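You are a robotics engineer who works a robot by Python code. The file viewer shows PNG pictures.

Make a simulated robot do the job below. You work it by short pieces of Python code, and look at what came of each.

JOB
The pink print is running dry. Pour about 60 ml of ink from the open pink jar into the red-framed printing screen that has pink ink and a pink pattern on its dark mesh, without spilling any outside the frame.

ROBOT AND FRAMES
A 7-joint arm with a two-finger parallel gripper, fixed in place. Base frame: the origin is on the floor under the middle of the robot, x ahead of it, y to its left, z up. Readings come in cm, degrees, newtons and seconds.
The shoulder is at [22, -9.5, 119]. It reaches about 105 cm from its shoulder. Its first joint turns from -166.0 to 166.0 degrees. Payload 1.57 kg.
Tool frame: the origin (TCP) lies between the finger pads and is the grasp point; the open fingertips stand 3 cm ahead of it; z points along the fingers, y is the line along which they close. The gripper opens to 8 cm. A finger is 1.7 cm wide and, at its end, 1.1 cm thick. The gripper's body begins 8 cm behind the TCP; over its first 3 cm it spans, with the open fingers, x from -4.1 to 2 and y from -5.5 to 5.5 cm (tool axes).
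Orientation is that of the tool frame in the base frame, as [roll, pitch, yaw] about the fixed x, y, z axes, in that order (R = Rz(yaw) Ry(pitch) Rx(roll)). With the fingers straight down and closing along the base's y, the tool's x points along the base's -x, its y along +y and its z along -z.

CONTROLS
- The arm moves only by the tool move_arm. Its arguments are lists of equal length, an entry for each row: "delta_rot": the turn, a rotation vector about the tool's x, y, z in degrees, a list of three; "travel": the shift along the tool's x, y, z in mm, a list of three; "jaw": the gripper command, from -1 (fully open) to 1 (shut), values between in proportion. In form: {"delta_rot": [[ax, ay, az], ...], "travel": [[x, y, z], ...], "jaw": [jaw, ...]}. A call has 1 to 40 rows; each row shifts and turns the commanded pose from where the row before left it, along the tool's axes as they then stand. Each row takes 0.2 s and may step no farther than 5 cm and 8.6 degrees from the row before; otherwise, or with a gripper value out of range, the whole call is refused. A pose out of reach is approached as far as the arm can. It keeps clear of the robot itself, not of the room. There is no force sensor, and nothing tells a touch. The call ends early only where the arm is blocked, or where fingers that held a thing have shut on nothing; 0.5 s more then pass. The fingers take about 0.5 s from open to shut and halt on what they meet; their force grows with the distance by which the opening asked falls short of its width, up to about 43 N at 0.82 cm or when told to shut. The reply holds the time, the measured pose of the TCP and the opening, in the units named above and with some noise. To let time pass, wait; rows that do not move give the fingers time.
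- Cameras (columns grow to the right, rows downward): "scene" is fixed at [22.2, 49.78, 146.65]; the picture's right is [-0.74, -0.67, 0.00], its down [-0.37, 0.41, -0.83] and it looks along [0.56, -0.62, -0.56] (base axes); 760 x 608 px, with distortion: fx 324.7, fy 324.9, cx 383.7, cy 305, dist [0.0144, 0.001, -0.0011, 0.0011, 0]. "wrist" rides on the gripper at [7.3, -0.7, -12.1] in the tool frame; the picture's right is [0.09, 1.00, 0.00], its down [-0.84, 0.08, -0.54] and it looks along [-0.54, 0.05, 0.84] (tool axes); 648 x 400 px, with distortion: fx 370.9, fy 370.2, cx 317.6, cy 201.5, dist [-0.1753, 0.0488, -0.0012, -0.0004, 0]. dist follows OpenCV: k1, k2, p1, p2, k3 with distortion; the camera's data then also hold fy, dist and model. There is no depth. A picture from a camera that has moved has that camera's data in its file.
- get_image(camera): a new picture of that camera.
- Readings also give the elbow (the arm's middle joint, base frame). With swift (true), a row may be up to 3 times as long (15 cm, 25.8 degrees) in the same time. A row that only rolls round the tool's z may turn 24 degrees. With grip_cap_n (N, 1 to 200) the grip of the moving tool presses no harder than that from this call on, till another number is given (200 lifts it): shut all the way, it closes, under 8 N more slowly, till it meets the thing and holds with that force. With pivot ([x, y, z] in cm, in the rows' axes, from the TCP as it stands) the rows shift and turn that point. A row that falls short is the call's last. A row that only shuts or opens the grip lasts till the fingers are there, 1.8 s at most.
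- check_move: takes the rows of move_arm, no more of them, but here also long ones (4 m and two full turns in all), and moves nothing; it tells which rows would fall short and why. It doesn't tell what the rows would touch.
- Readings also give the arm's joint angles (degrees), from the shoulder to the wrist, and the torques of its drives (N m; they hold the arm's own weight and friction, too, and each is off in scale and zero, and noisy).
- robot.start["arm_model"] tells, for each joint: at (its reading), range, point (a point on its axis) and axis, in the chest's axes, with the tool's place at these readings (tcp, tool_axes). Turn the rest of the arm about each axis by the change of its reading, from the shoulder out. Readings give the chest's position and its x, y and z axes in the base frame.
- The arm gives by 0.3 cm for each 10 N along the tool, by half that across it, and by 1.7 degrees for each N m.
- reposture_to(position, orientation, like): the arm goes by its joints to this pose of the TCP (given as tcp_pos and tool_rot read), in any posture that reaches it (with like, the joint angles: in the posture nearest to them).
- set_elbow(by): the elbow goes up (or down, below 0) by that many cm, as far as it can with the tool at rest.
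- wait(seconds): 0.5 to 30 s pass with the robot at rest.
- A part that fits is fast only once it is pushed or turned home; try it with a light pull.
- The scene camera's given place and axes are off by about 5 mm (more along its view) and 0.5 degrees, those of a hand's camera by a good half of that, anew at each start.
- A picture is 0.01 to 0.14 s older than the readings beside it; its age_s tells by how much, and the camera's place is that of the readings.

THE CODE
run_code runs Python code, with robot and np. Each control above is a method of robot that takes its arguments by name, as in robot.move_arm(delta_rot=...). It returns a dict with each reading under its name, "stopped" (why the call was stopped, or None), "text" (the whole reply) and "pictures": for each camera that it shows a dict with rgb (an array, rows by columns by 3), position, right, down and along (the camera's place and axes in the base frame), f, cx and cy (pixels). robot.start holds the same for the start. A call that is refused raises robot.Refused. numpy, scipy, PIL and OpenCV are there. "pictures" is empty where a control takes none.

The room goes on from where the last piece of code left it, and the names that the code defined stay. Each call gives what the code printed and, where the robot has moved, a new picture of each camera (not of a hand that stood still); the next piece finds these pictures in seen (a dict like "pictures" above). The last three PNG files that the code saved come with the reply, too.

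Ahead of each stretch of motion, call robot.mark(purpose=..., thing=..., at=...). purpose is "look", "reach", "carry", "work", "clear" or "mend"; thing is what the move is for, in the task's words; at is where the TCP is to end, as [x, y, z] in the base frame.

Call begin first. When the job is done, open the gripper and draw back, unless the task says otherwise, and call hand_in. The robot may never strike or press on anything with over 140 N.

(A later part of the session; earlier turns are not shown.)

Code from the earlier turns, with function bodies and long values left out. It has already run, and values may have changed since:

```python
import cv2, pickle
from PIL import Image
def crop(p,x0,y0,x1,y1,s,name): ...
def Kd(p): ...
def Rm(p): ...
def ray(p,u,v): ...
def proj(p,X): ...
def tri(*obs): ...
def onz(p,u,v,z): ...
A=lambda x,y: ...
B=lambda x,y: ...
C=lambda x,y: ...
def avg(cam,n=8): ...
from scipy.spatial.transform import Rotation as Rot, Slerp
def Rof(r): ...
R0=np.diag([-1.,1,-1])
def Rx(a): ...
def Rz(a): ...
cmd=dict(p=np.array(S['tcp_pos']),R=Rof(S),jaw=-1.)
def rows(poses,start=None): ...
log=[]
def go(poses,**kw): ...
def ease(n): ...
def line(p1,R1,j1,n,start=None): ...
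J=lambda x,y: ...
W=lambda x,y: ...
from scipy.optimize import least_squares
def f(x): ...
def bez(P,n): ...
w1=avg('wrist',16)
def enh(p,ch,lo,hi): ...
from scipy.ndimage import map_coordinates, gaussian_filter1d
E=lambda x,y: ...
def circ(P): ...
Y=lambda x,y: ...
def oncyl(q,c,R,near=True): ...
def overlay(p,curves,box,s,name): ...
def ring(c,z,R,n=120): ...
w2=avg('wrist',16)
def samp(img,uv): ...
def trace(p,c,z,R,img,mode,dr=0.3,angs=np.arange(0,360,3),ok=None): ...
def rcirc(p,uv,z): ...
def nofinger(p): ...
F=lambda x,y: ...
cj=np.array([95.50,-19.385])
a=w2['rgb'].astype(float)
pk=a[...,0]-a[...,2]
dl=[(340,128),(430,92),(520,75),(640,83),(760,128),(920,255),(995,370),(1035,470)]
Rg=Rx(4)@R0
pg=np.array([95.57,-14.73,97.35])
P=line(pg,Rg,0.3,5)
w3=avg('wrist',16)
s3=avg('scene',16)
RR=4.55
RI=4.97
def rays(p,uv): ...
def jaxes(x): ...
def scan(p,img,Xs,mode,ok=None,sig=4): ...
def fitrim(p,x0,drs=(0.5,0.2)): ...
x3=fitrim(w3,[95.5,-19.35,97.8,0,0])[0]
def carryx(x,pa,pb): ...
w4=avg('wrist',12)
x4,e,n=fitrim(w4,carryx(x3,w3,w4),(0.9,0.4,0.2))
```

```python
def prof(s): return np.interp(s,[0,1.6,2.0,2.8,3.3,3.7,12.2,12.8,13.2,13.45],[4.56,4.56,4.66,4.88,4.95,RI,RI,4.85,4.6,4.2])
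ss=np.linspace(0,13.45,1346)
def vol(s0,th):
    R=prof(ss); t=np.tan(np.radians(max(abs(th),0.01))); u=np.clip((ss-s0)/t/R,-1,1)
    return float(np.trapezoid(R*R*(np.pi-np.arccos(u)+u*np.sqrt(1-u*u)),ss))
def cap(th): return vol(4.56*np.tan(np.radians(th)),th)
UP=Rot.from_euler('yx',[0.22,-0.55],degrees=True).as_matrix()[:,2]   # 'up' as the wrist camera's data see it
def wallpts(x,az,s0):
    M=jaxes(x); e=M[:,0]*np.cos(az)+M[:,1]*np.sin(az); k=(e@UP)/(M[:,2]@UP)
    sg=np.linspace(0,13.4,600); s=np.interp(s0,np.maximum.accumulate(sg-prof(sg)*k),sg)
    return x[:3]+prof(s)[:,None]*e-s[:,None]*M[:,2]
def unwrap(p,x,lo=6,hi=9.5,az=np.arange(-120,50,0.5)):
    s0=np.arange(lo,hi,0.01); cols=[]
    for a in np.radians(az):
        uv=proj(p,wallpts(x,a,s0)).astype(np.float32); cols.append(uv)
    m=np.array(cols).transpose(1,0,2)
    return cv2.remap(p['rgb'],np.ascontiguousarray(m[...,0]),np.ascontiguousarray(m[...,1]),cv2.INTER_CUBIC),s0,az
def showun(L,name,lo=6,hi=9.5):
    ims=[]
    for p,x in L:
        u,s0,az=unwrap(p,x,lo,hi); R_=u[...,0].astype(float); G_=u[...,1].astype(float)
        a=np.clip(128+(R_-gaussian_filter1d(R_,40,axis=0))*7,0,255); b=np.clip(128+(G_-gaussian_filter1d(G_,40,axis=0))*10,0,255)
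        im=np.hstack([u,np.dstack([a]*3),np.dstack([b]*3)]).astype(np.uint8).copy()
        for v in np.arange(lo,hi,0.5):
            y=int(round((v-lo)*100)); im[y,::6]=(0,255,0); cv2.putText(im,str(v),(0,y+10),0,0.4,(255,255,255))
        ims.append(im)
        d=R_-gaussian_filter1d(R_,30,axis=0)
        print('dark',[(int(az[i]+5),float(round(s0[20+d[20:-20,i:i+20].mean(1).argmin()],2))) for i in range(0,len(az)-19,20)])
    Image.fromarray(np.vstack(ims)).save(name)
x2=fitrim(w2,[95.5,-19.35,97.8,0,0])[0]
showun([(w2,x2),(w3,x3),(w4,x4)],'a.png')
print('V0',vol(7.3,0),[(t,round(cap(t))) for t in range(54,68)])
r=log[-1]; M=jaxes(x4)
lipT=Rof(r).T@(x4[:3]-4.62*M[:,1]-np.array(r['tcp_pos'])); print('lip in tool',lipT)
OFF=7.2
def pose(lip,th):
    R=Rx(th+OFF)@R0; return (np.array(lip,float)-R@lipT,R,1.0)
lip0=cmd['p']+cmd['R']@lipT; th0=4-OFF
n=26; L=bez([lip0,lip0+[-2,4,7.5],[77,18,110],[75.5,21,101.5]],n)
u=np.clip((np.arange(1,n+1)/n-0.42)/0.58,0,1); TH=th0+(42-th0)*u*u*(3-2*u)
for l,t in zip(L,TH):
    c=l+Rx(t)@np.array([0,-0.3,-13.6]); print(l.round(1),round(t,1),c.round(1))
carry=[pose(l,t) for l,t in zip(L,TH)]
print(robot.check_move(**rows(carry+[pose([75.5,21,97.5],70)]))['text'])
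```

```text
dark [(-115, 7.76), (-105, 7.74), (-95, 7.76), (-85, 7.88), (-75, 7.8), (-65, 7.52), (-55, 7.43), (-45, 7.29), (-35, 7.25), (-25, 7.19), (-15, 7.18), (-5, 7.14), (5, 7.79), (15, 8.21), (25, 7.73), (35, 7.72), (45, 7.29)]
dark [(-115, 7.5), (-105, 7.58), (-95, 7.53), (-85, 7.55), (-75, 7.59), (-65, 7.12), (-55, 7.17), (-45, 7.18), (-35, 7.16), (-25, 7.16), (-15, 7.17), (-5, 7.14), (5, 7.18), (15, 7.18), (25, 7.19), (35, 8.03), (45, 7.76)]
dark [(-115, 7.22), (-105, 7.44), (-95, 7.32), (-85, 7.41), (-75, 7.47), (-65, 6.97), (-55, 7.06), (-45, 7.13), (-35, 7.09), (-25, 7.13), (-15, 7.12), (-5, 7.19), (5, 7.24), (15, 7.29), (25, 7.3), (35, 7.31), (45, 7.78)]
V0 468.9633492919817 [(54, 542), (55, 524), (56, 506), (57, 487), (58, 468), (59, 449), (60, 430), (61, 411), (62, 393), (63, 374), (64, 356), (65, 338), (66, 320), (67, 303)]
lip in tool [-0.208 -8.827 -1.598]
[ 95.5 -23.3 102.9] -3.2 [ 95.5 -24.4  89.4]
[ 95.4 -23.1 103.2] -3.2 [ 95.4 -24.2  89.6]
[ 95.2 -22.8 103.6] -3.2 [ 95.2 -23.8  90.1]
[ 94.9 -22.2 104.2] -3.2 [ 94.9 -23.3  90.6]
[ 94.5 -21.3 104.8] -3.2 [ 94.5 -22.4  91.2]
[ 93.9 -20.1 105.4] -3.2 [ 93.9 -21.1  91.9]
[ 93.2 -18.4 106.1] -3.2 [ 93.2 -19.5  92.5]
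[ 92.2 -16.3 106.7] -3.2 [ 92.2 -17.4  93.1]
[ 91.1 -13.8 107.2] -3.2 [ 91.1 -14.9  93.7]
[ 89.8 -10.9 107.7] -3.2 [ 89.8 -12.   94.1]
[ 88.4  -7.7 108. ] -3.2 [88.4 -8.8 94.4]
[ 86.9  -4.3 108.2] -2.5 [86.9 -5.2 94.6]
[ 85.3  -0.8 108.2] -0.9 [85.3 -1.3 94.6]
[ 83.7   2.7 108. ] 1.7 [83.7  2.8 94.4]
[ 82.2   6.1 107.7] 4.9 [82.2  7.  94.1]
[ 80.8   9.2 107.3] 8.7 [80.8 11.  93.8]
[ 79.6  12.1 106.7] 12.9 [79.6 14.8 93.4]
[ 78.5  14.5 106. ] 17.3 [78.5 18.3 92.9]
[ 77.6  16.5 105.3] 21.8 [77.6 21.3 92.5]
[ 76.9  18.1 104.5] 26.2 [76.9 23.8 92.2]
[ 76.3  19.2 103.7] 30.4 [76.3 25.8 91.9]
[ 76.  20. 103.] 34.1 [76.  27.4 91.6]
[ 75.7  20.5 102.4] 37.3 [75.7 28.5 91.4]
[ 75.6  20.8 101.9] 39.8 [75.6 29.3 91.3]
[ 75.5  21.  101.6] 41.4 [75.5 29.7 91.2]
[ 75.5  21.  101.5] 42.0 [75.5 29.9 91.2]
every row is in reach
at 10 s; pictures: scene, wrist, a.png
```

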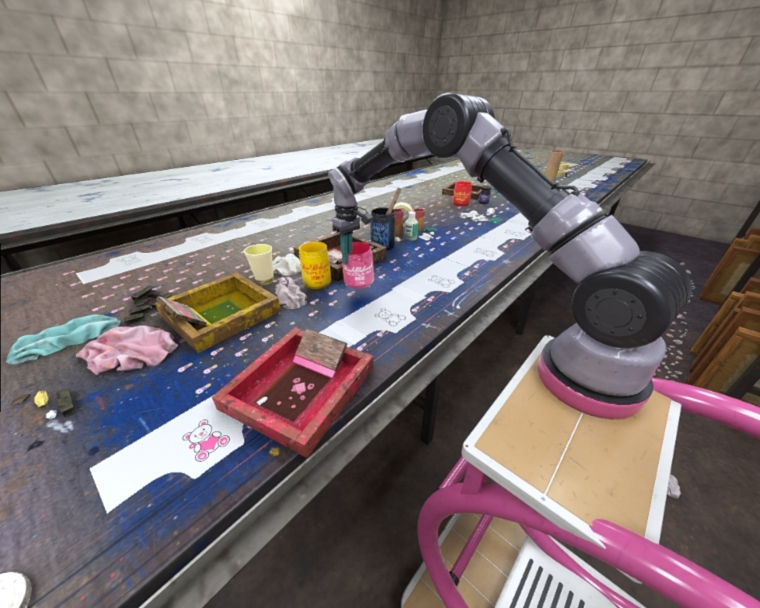

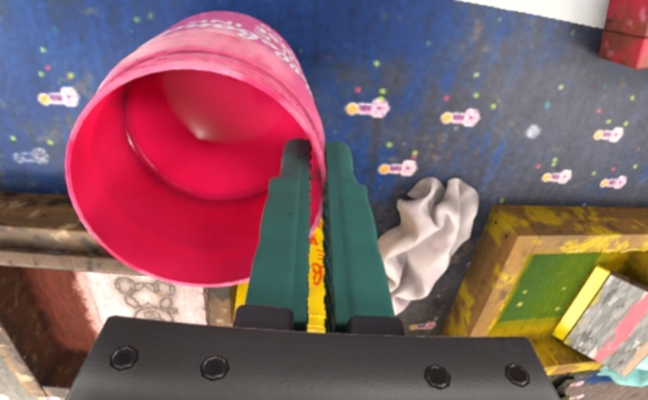

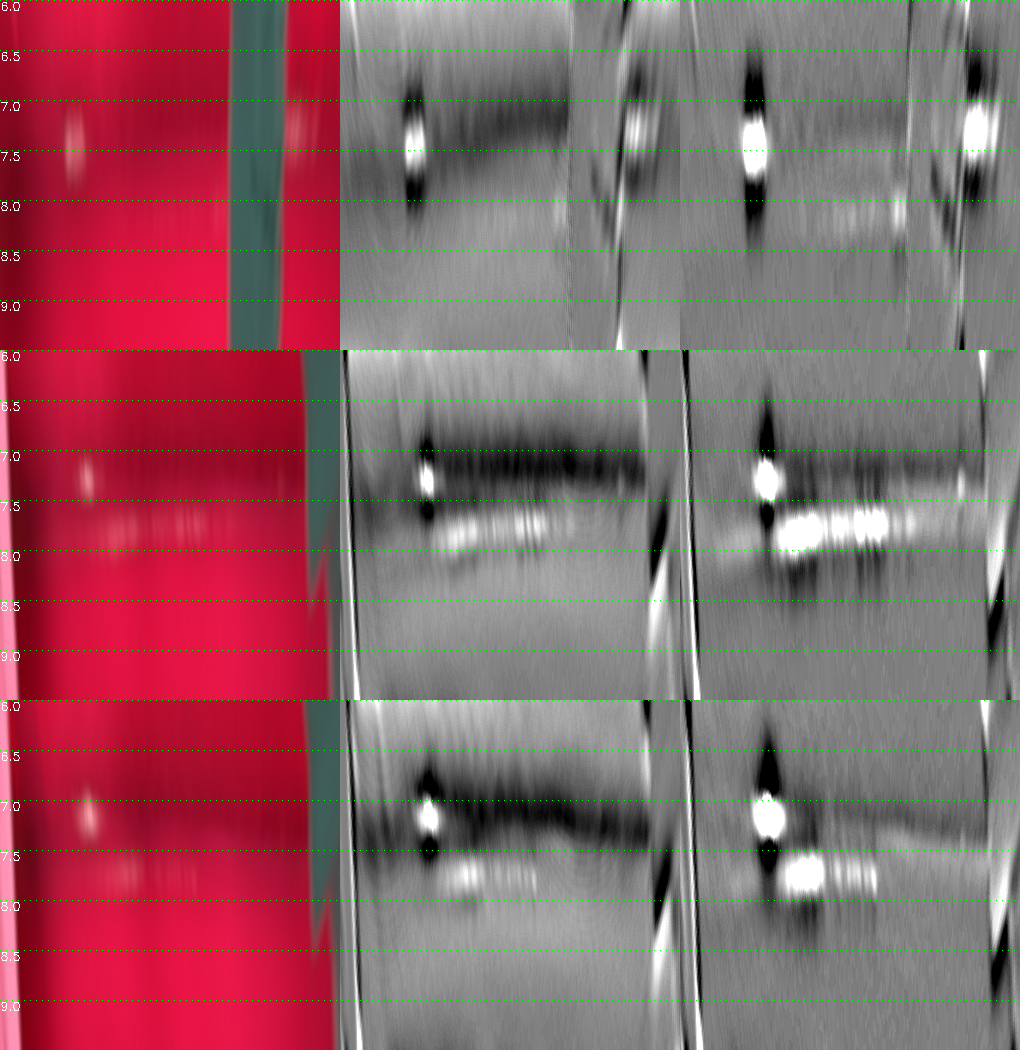

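```python
robot.mark(purpose='carry',thing='open pink jar',at=carry[-1][0].round(1).tolist())
r=go(carry)
w5a=r['pictures'].get('wrist')
w5=avg('wrist',8); s5=avg('scene',8)
x5,e,n=fitrim(w5,carryx(x4,w4,w5),(0.9,0.4,0.2)); print(carryx(x4,w4,w5),x5,e,n)
crop(w5,0,0,360,300,3.5,'a.png')
showun([(w5,x5)],'b.png',5,10)
crop(s5,180,230,400,470,4,'c.png')
```

```text
time_s: 15.6
tcp_pos: [75.39, 28.05, 107.16]
tool_rot: [131.2, 0.0, 179.8]
opening: 0.49
joint angles: [13.0, 50.0, 49.0, 103.9, 21.2, 26.4, -13.3]
joint torques: [0.77, -29.6, 13.24, -11.02, 0.47, 0.29, 0.15]
elbow: [57.02, -14.57, 145.02]
joints allow a turn about the tool's z of: [230.0, -230.0]
chest position: [22.1, -0.07, 118.89]
chest axes: [[1.0, 0.0, -0.0012], [0.0, 1.0, 0.0003], [0.0012, -0.0003, 1.0]]
[ 75.428  24.501 104.495  41.045   0.111] [ 75.367  24.477 104.646  40.438   0.944] 0.006688452809120449 67
dark [(-115, 8.5), (-105, 8.0), (-95, 7.37), (-85, 7.36), (-75, 7.37), (-65, 7.38), (-55, 7.37), (-45, 7.36), (-35, 7.27), (-25, 7.25), (-15, 7.22), (-5, 7.15), (5, 7.12), (15, 7.04), (25, 7.08), (35, 7.32), (45, 6.79)]
at 16 s; pictures: scene, wrist, a.png, b.png, c.png
```

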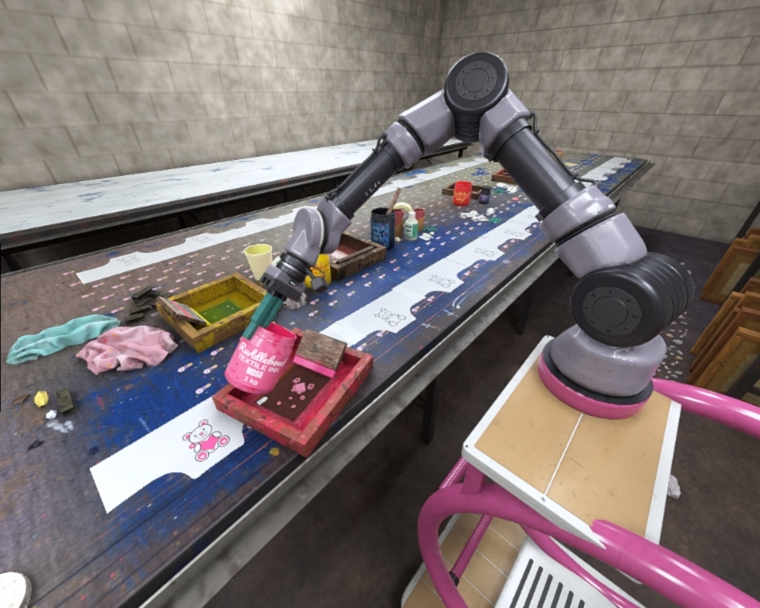

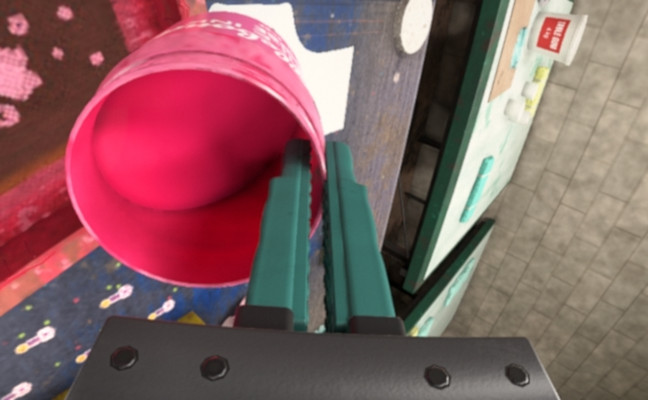

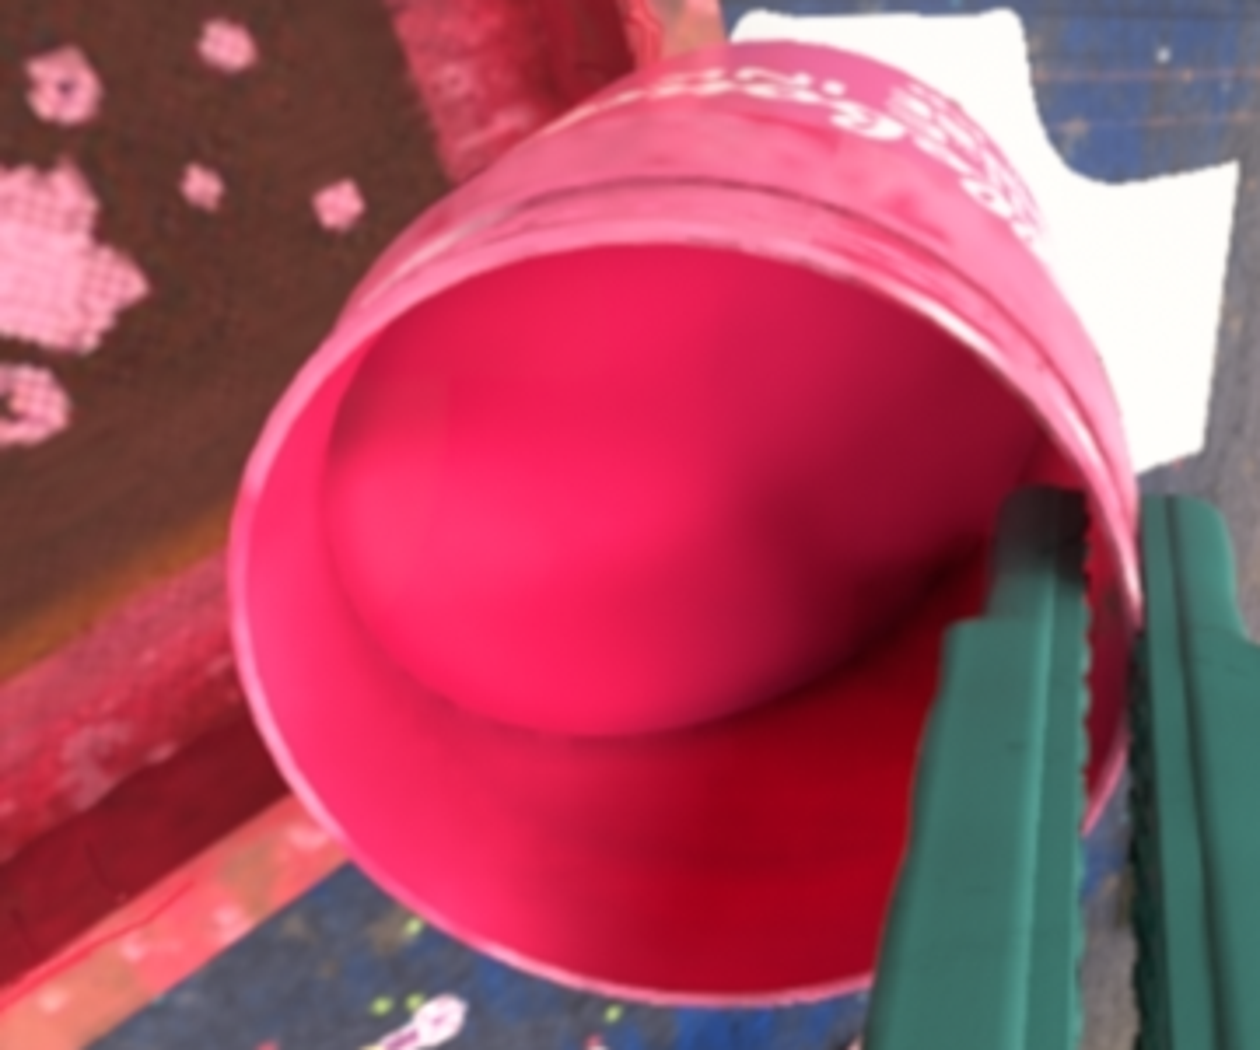

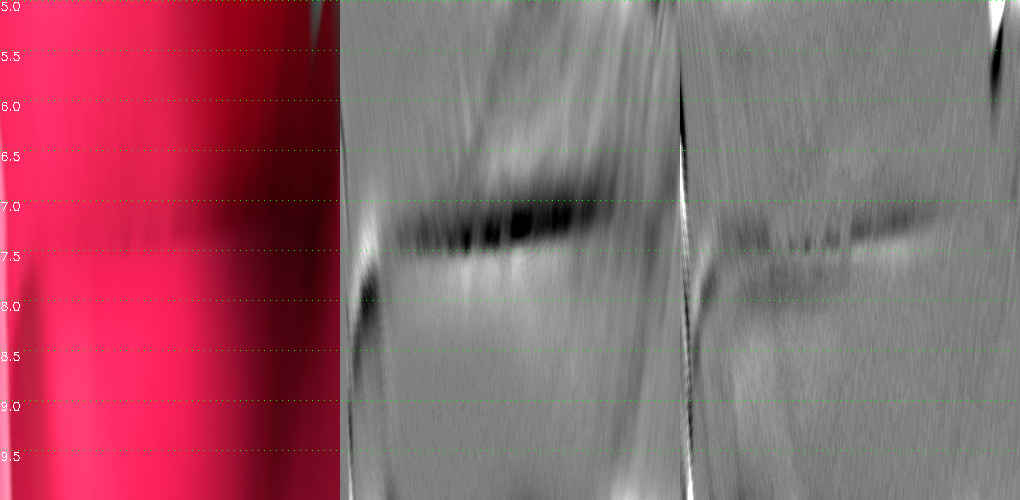

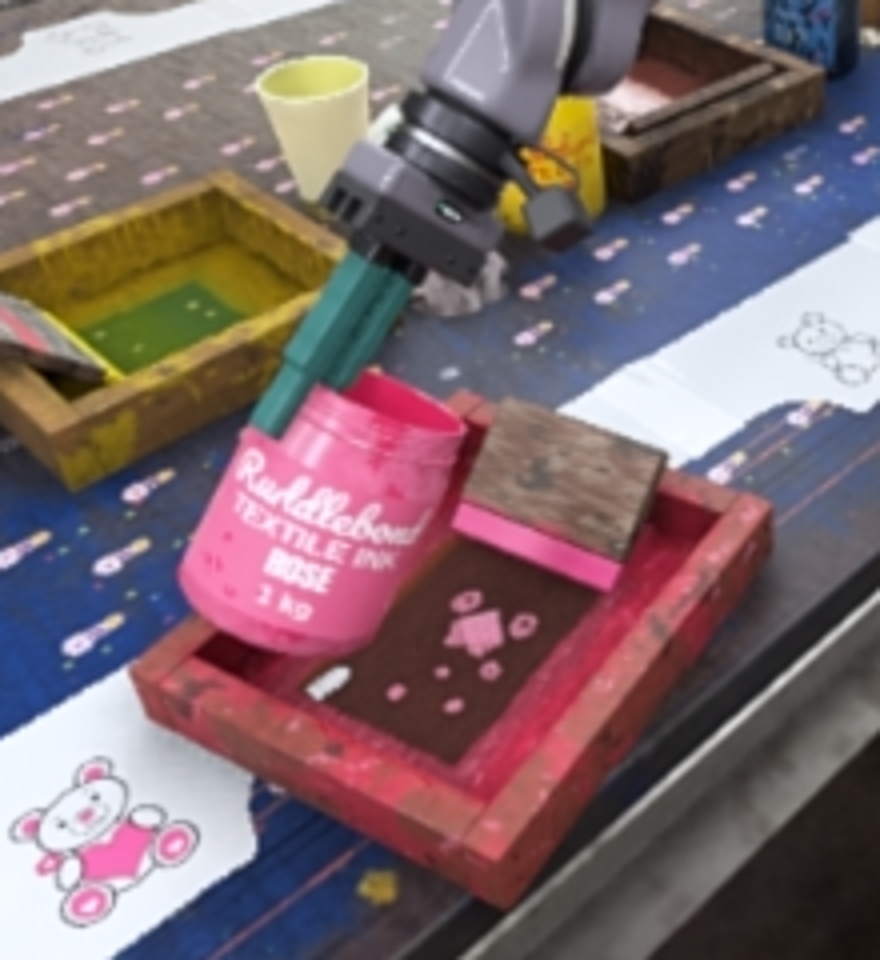

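```python
H=lambda x,y:(w5,x/3.5-.5,y/3.5-.5)
print(tri(H(228,45),C(1066,261)),tri(H(338,204),C(1058,312)),tri(H(63,87),C(1019,265)))
print(tri(H(228,45),B(467,483)),tri(H(338,204),B(396,465)))
print('frame far inner edge',onz(*H(635,10),89),onz(*H(715,10),89),'side',onz(*H(290,800),89),onz(*H(10,985),89))
print('corner',onz(*B(530,737),84),[onz(*B(520,682),z) for z in (88.5,89,89.5)])
import time
AZ=np.arange(-75,6,1.5)
xref=(carryx(x4,w4,w5)+x5)/2
def level(p,x=None,show=False,lo=6.3,hi=9.6):
    if x is None: x=carryx(xref,w5,p)
    s0=np.arange(lo,hi,0.02)
    X=np.concatenate([wallpts(x,a,s0) for a in np.radians(AZ)])
    Xc=(X-p['position'])@Rm(p).T; a=Xc[:,0]/Xc[:,2]; b=Xc[:,1]/Xc[:,2]; r2=a*a+b*b; k1,k2,p1,p2,_=p['dist']; f=1+k1*r2+k2*r2*r2
    U=(a*f+2*p1*a*b+p2*(r2+2*a*a))*p['f']+p['cx']; V=(b*f+p1*(r2+2*b*b)+2*p2*a*b)*p['fy']+p['cy']
    img=np.log(p['rgb'].astype(np.float32).sum(2)+10)
    u=cv2.remap(img,U.reshape(len(AZ),-1).astype(np.float32),V.reshape(len(AZ),-1).astype(np.float32),cv2.INTER_CUBIC)
    g=gaussian_filter1d(u,3,axis=1,order=1,mode='nearest')
    lv=[s0[g[i:i+9].mean(0).argmax()] for i in range(0,len(AZ)-8,9)]
    th=np.degrees(np.arccos(jaxes(x)[:,2]@UP))
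    return round(float(th),2),np.array(lv),np.array([vol(s,th) for s in lv]).round()
t=time.time()
for p in (w3,w4,w5,seen['wrist']): print(level(p))
print(time.time()-t)
def lipat(th): return [75.3,21,90.8+13.6*np.cos(np.radians(th))+0.3*np.sin(np.radians(th))]
print(robot.check_move(**rows([pose(lipat(t),t) for t in range(44,73,2)]))['text'])
```

```text
(array([70.97, 26.78, 84.23]), [0.03, 0.03]) (array([74.4 , 28.46, 84.22]), [0.04, 0.04]) (array([71.5 , 23.69, 84.24]), [0.01, 0.01])
(array([71.05, 26.8 , 84.89]), [0.25, 0.25]) (array([74.42, 28.45, 84.87]), [0.24, 0.24])
frame far inner edge [70.292 33.39  89.   ] [70.343 35.308 89.   ] side [85.295 23.357 89.   ] [86.855 17.088 89.   ]
corner [59.395 32.342 84.   ] [array([58.864, 32.481, 88.5  ]), array([58.549, 32.63 , 89.   ]), array([58.234, 32.779, 89.5  ])]
(2.89, array([7.5 , 7.92, 7.82, 7.74, 7.7 , 7.36]), array([453., 421., 429., 435., 438., 464.]))
(3.44, array([7.04, 7.54, 7.52, 7.56, 7.24, 7.3 ]), array([489., 450., 452., 449., 474., 469.]))
(41.29, array([7.56, 7.54, 7.52, 7.46, 7.42, 7.38]), array([449., 450., 452., 457., 460., 463.]))
(41.29, array([7.56, 7.56, 7.54, 7.46, 7.42, 7.38]), array([449., 449., 450., 457., 460., 463.]))
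0.026102781295776367
every row is in reach
at 16 s; pictures: scene, wrist
```

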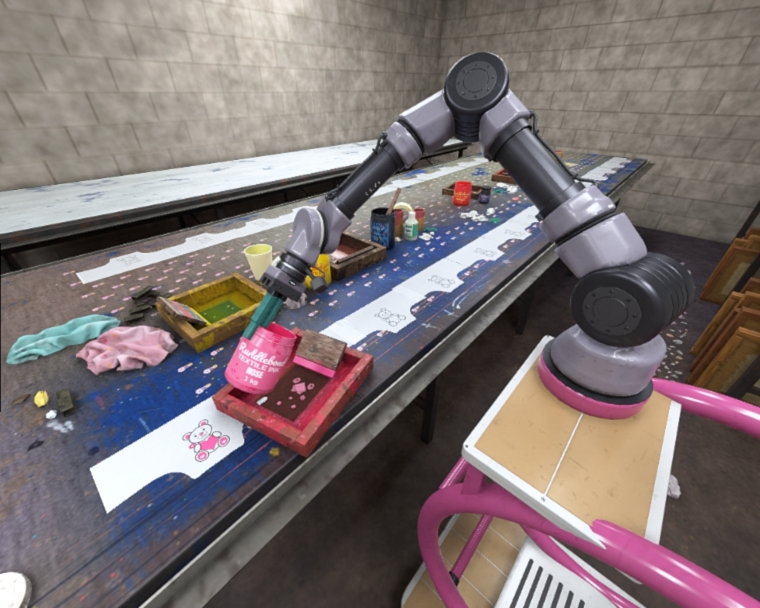

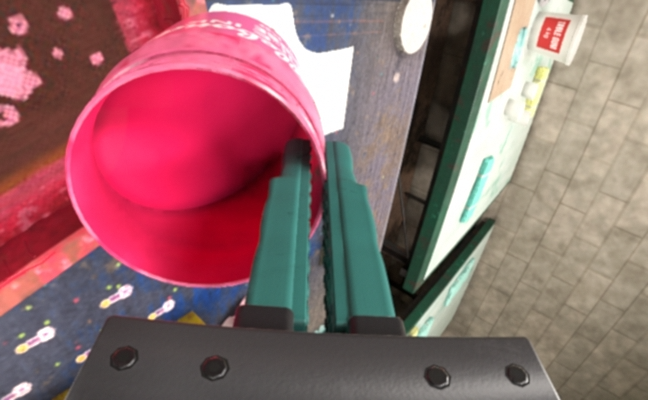

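```python
robot.mark(purpose='work',thing='pour ink from the open pink jar into the red-framed screen',at=pose(lipat(62),62)[0].round(1).tolist())
thc=42.
def tilt(to,n,quiet=False):
    global thc
    P=[pose(lipat(t),t) for t in thc+(to-thc)*ease(n)]; thc=to
    return go(P)
r=tilt(55,8)
w6=avg('wrist',8); s6=avg('scene',8)
x6,e,n=fitrim(w6,carryx(xref,w5,w6),(0.4,0.2)); print(carryx(xref,w5,w6),x6,e,n)
print(level(w6))
crop(w6,0,0,360,300,3.5,'a.png')
showun([(w5,xref),(w6,carryx(xref,w5,w6))],'b.png',5,10)
crop(s6,200,290,400,470,5,'c.png')
```

```text
time_s: 17.6
tcp_pos: [74.98, 26.32, 105.99]
tool_rot: [118.0, 0.1, -180.0]
opening: 0.49
joint angles: [25.2, 64.3, 61.8, 107.2, 23.2, 20.9, -24.2]
joint torques: [-0.06, -29.4, 17.05, -7.32, 0.41, 0.75, 0.14]
elbow: [59.53, -23.43, 136.01]
joints allow a turn about the tool's z of: [240.0, -220.0]
chest position: [22.11, -0.1, 118.89]
chest axes: [[1.0, 0.0, -0.0012], [0.0, 1.0, 0.0005], [0.0012, -0.0005, 1.0]]
[ 75.046  23.62  102.665  53.983   0.465] [ 75.015  23.604 102.722  53.53    0.649] 0.007491479947741908 67
(54.53, array([7.56, 8.42, 7.96, 7.46, 7.84, 7.94]), array([449., 388., 420., 456., 429., 422.]))
dark [(-115, 8.37), (-105, 7.95), (-95, 7.33), (-85, 7.37), (-75, 7.38), (-65, 7.41), (-55, 7.4), (-45, 7.38), (-35, 7.31), (-25, 7.28), (-15, 7.27), (-5, 7.22), (5, 7.17), (15, 7.14), (25, 7.19), (35, 7.42), (45, 6.92)]
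dark [(-115, 5.87), (-105, 6.34), (-95, 6.48), (-85, 6.47), (-75, 6.25), (-65, 7.43), (-55, 7.49), (-45, 7.57), (-35, 7.29), (-25, 7.31), (-15, 7.52), (-5, 7.41), (5, 7.43), (15, 7.07), (25, 7.01), (35, 8.37), (45, 7.27)]
at 18 s; pictures: scene, wrist, a.png, b.png, c.png
```

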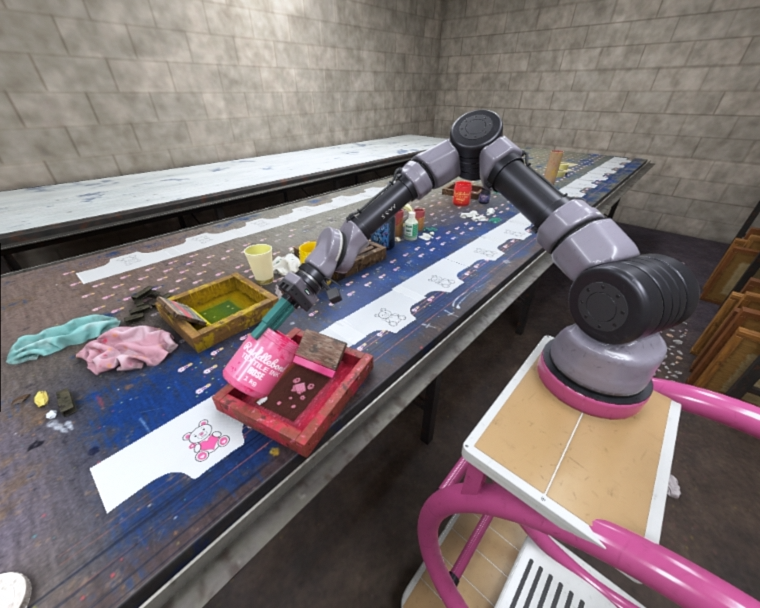

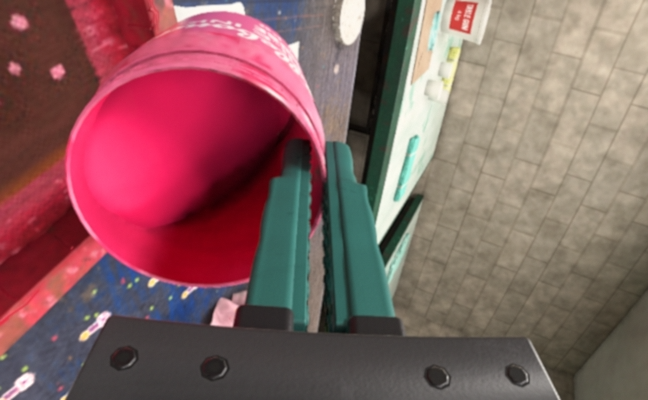

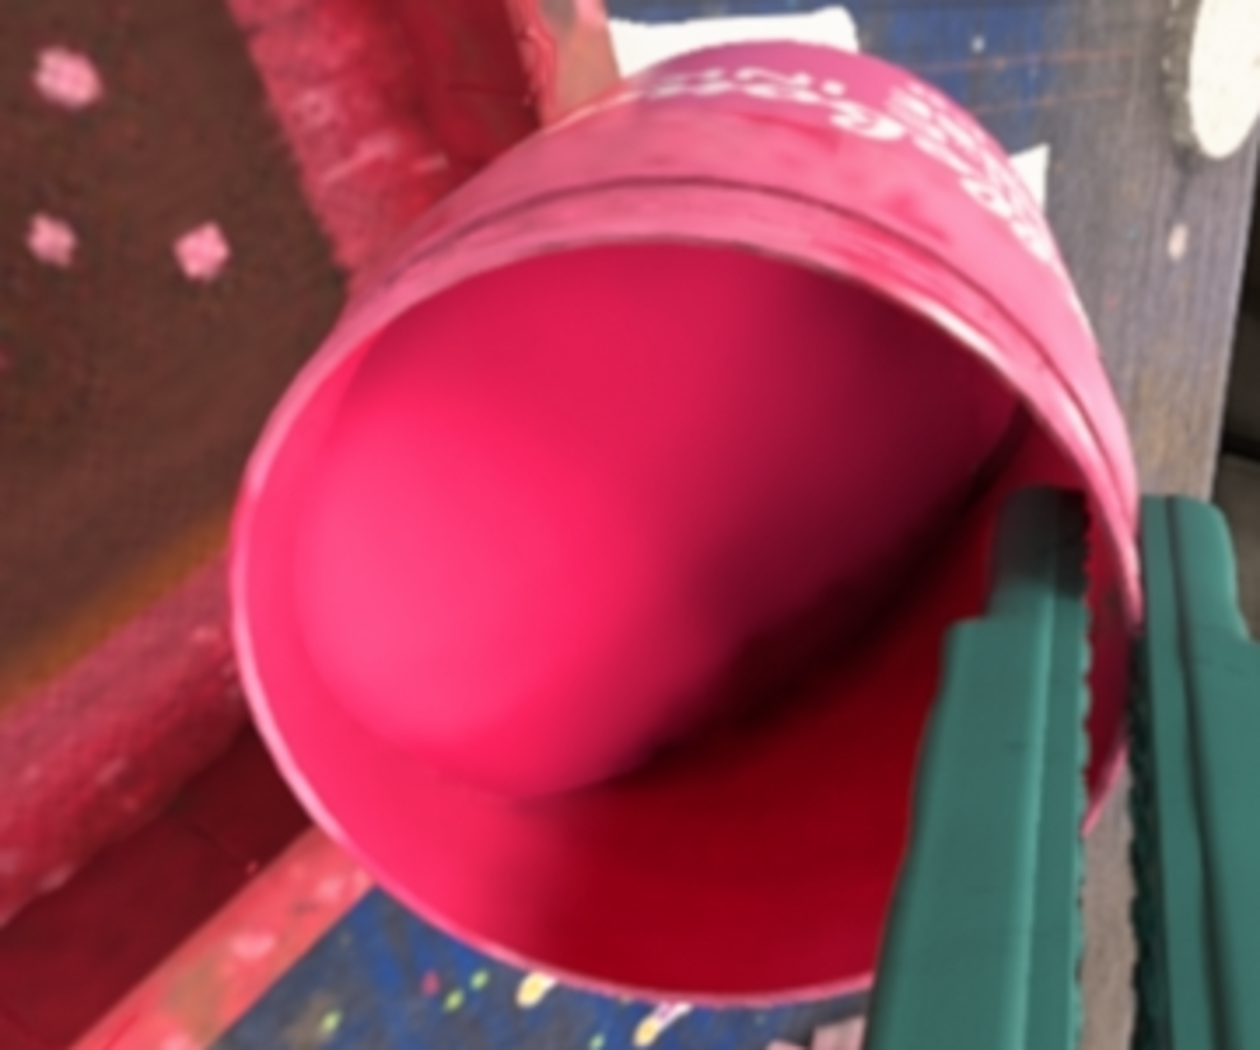

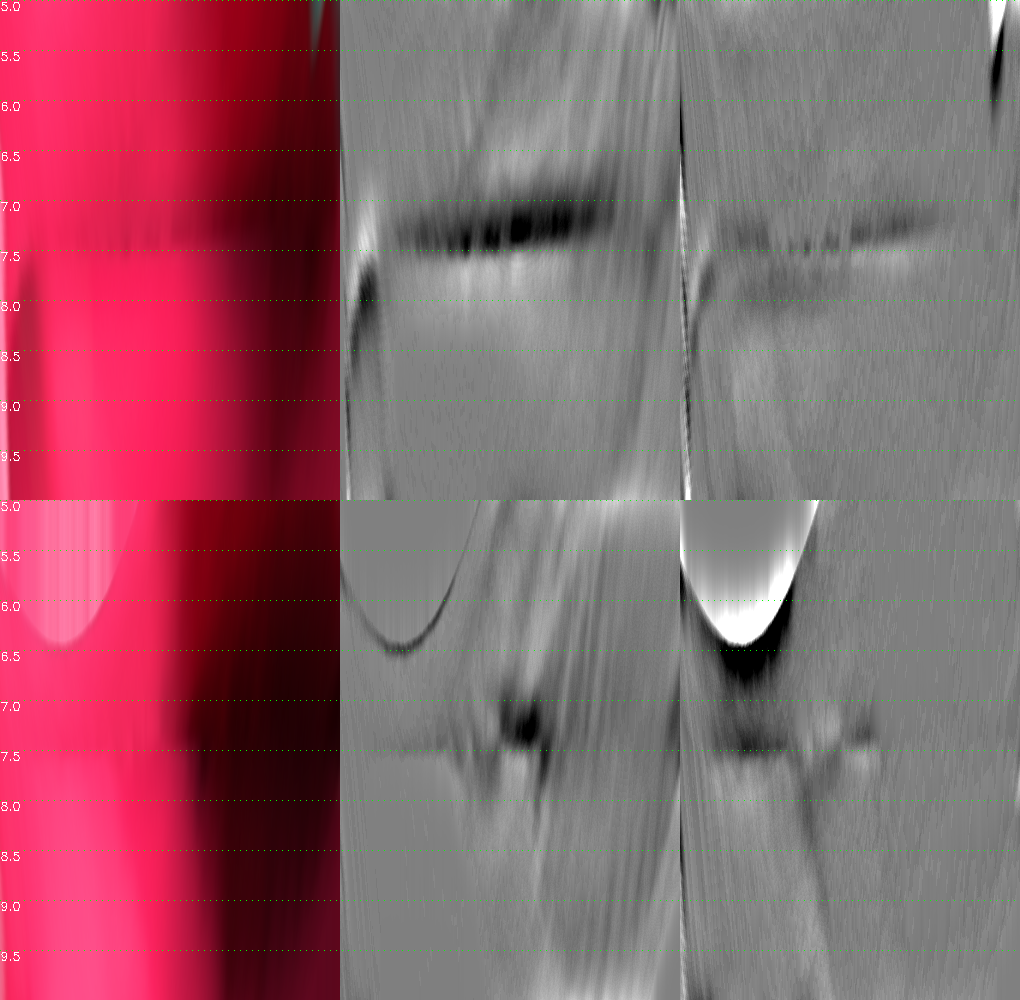

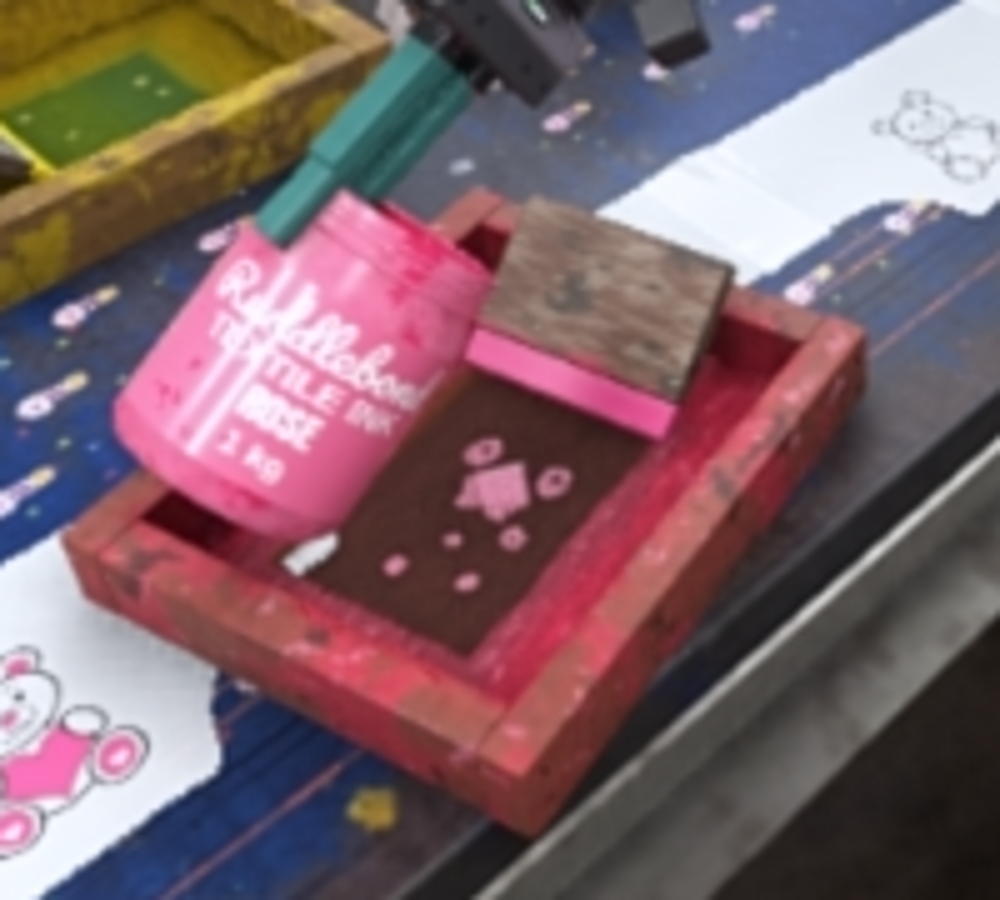

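```python
def showgrad(L,name,lo=6.5,hi=10):
    ims=[]
    for p in L:
        x=carryx(xref,w5,p); q=dict(p); q['rgb']=np.log(p['rgb'].astype(np.float32)+12)
        u,s0,az=unwrap(q,x,lo,hi)
        g=gaussian_filter1d(gaussian_filter1d(u,4,axis=0,order=1),2,axis=1)
        im=np.hstack([np.clip(128+g[...,k]*sc_,0,255) for k,sc_ in((0,14000),(1,9000),(2,9000))]).astype(np.uint8); im=np.dstack([im]*3).copy()
        for v in np.arange(lo,hi,0.5):
            y=int(round((v-lo)*100)); im[y,::6]=(0,255,0); cv2.putText(im,str(v),(0,y+10),0,0.4,(255,0,0))
        ims.append(im)
    Image.fromarray(np.vstack(ims)).save(name)
showgrad([w5,w6,seen['wrist']],'b.png')
```

```text
at 18 s; pictures: b.png
```

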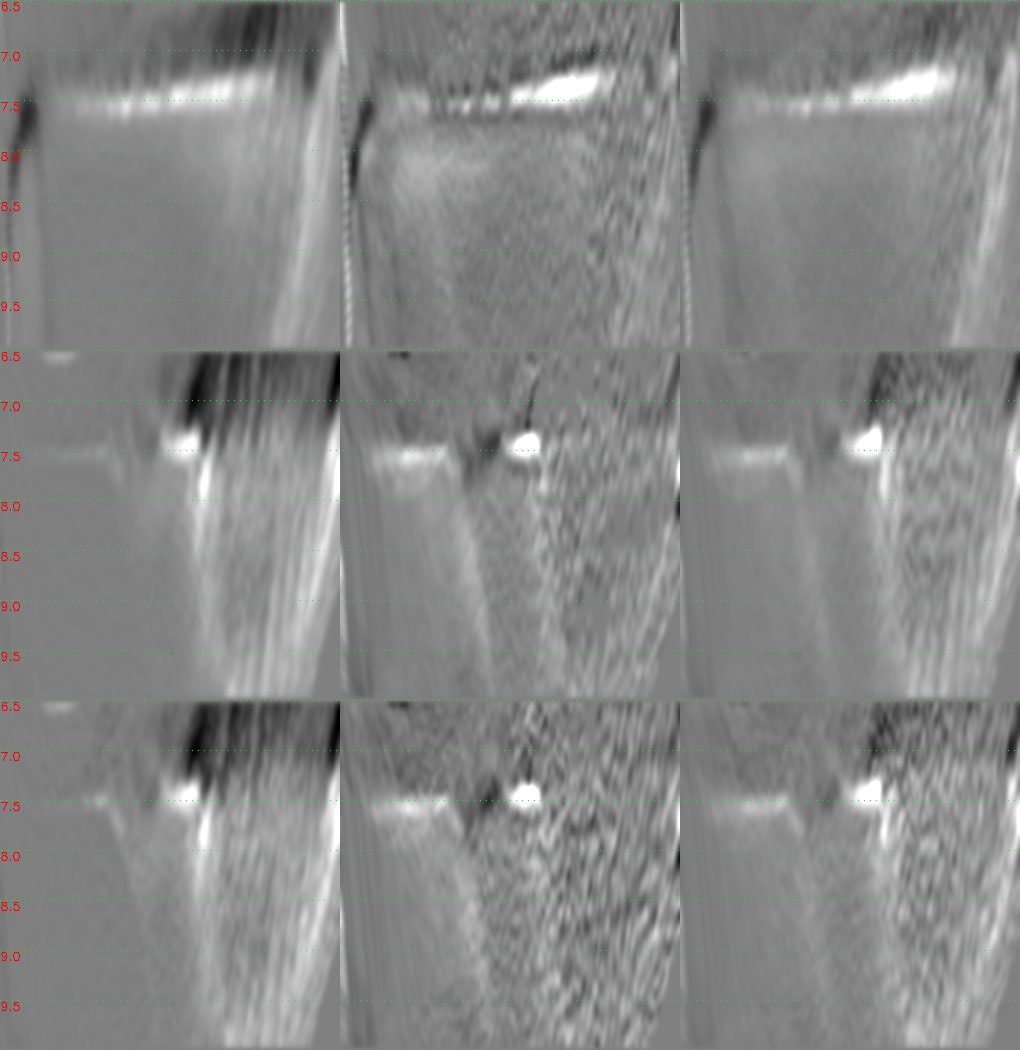

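```python
r=tilt(62.3,10)
seq=[]
for i in range(3):
    a_=robot.get_image(camera='wrist')['pictures']['wrist']; b_=robot.get_image(camera='scene')['pictures']['scene']; seq.append((a_,b_))
def strip(seq,name):
    top=np.hstack([cv2.resize(b['rgb'][320:440,240:360],None,fx=3.5,fy=3.5,interpolation=cv2.INTER_CUBIC) for a,b in seq])
    bot=np.hstack([cv2.resize(a['rgb'][60:300,0:240],None,fx=1.75,fy=1.75,interpolation=cv2.INTER_CUBIC) for a,b in seq])
    Image.fromarray(np.vstack([top,bot])).save(name)
strip(seq,'a.png'); showgrad([a for a,b in seq],'b.png'); print(level(seq[-1][0]))
```

```text
time_s: 20.1
tcp_pos: [74.99, 25.54, 105.28]
tool_rot: [110.5, -0.1, 179.9]
opening: 0.49
joint angles: [29.9, 73.2, 66.5, 107.8, 22.3, 20.3, -29.6]
joint torques: [0.43, -30.13, 19.65, -4.64, 0.43, 0.95, 0.1]
elbow: [60.05, -27.46, 130.01]
joints allow a turn about the tool's z of: [250.0, -210.0]
chest position: [22.11, -0.11, 118.89]
chest axes: [[1.0, 0.0, -0.0012], [0.0, 1.0, 0.0006], [0.0012, -0.0006, 1.0]]
(62.05, array([8.38, 7.9 , 7.84, 8.3 , 9.34, 7.72]), array([405., 434., 438., 410., 348., 445.]))
at 21 s; pictures: scene, wrist, a.png, b.png
```

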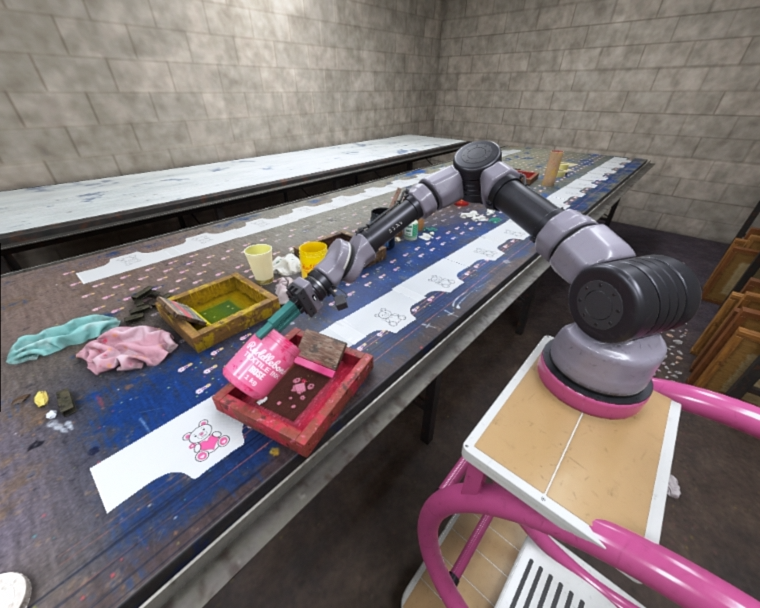

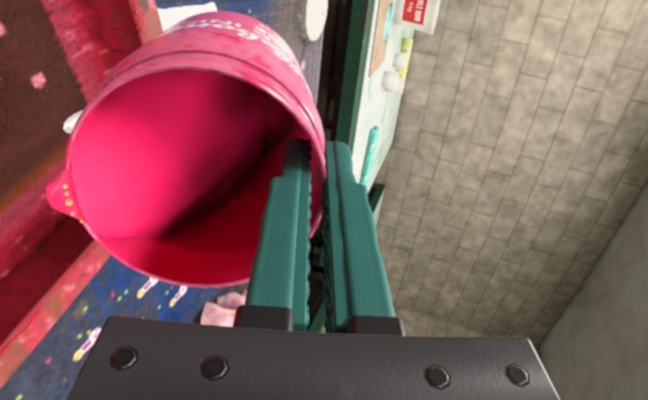

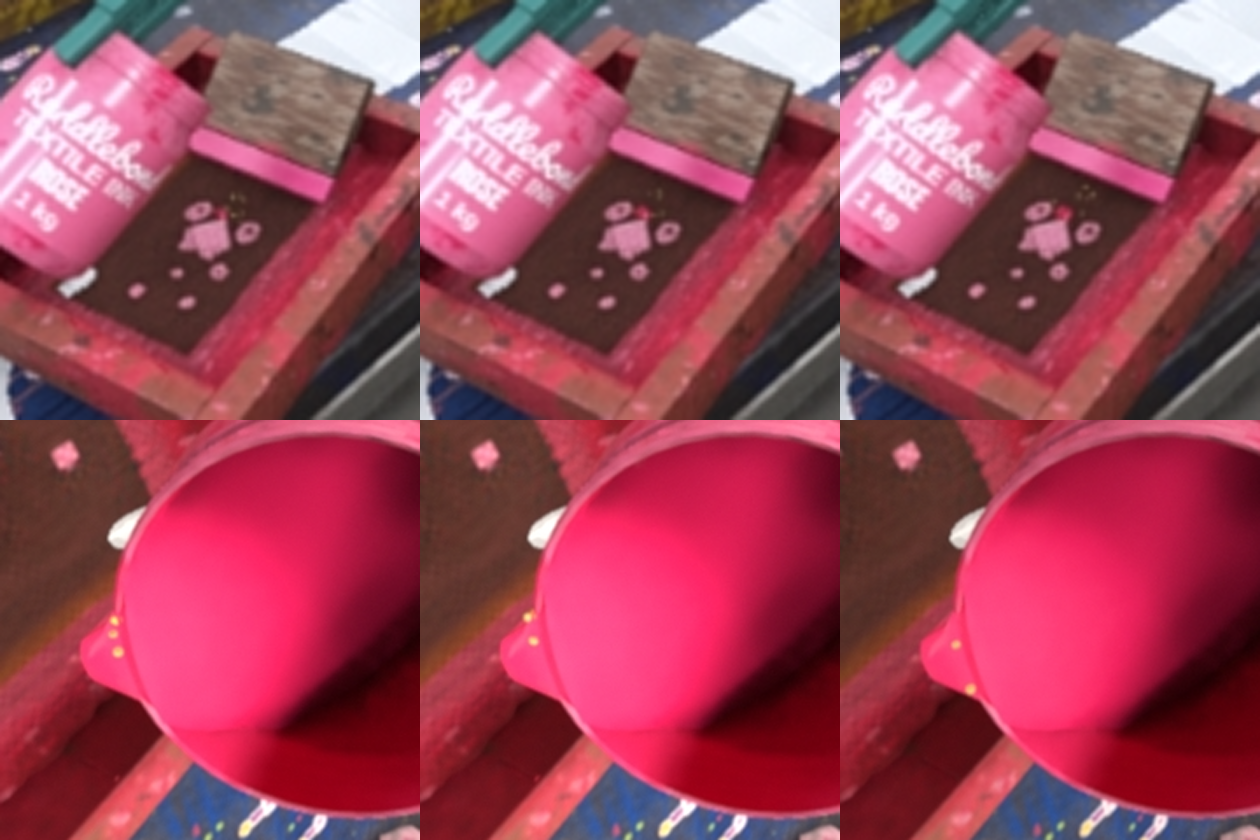

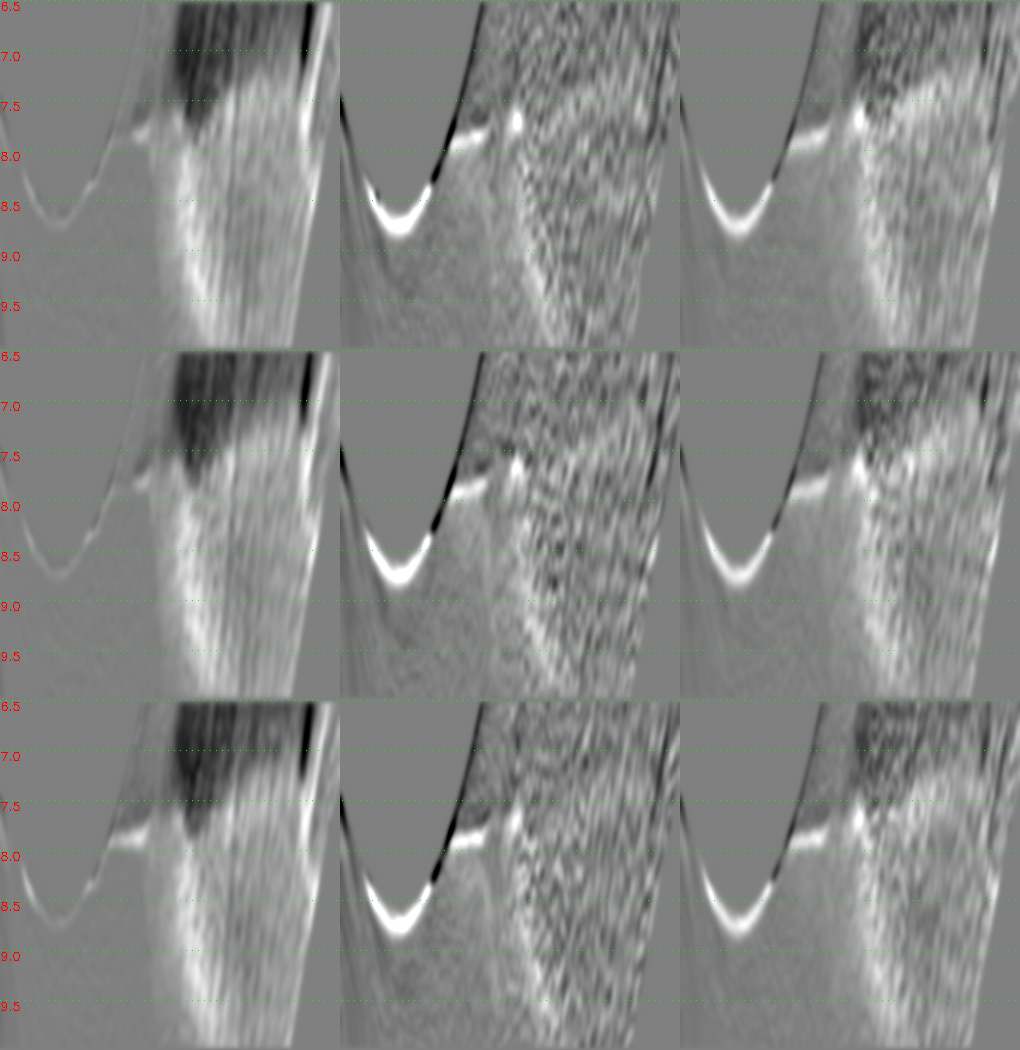

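```python
def snap(): return robot.get_image(camera='wrist')['pictures']['wrist'],robot.get_image(camera='scene')['pictures']['scene']
seq0=seq; seq=[]
for i in range(3):
    r=robot.wait(seconds=0.5 if i==0 else 1.0); print(r['time_s'],r['tool_rot'],r['joint torques']); seq.append(snap())
strip(seq,'a.png'); showgrad([a for a,b in seq],'b.png'); print(level(seq[-1][0]))
```

```text
23.8 [110.5, -0.1, 179.9] [0.28, -29.28, 19.53, -4.28, 0.49, 0.86, 0.12]
25.0 [110.5, -0.1, 179.9] [0.31, -29.15, 19.3, -4.42, 0.48, 0.87, 0.11]
26.2 [110.5, -0.1, 179.9] [0.51, -29.38, 19.35, -4.43, 0.48, 0.82, 0.12]
(62.05, array([8.4 , 7.92, 7.82, 8.88, 9.42, 7.64]), array([403., 433., 439., 375., 344., 450.]))
at 26 s; pictures: scene, wrist, a.png, b.png
```

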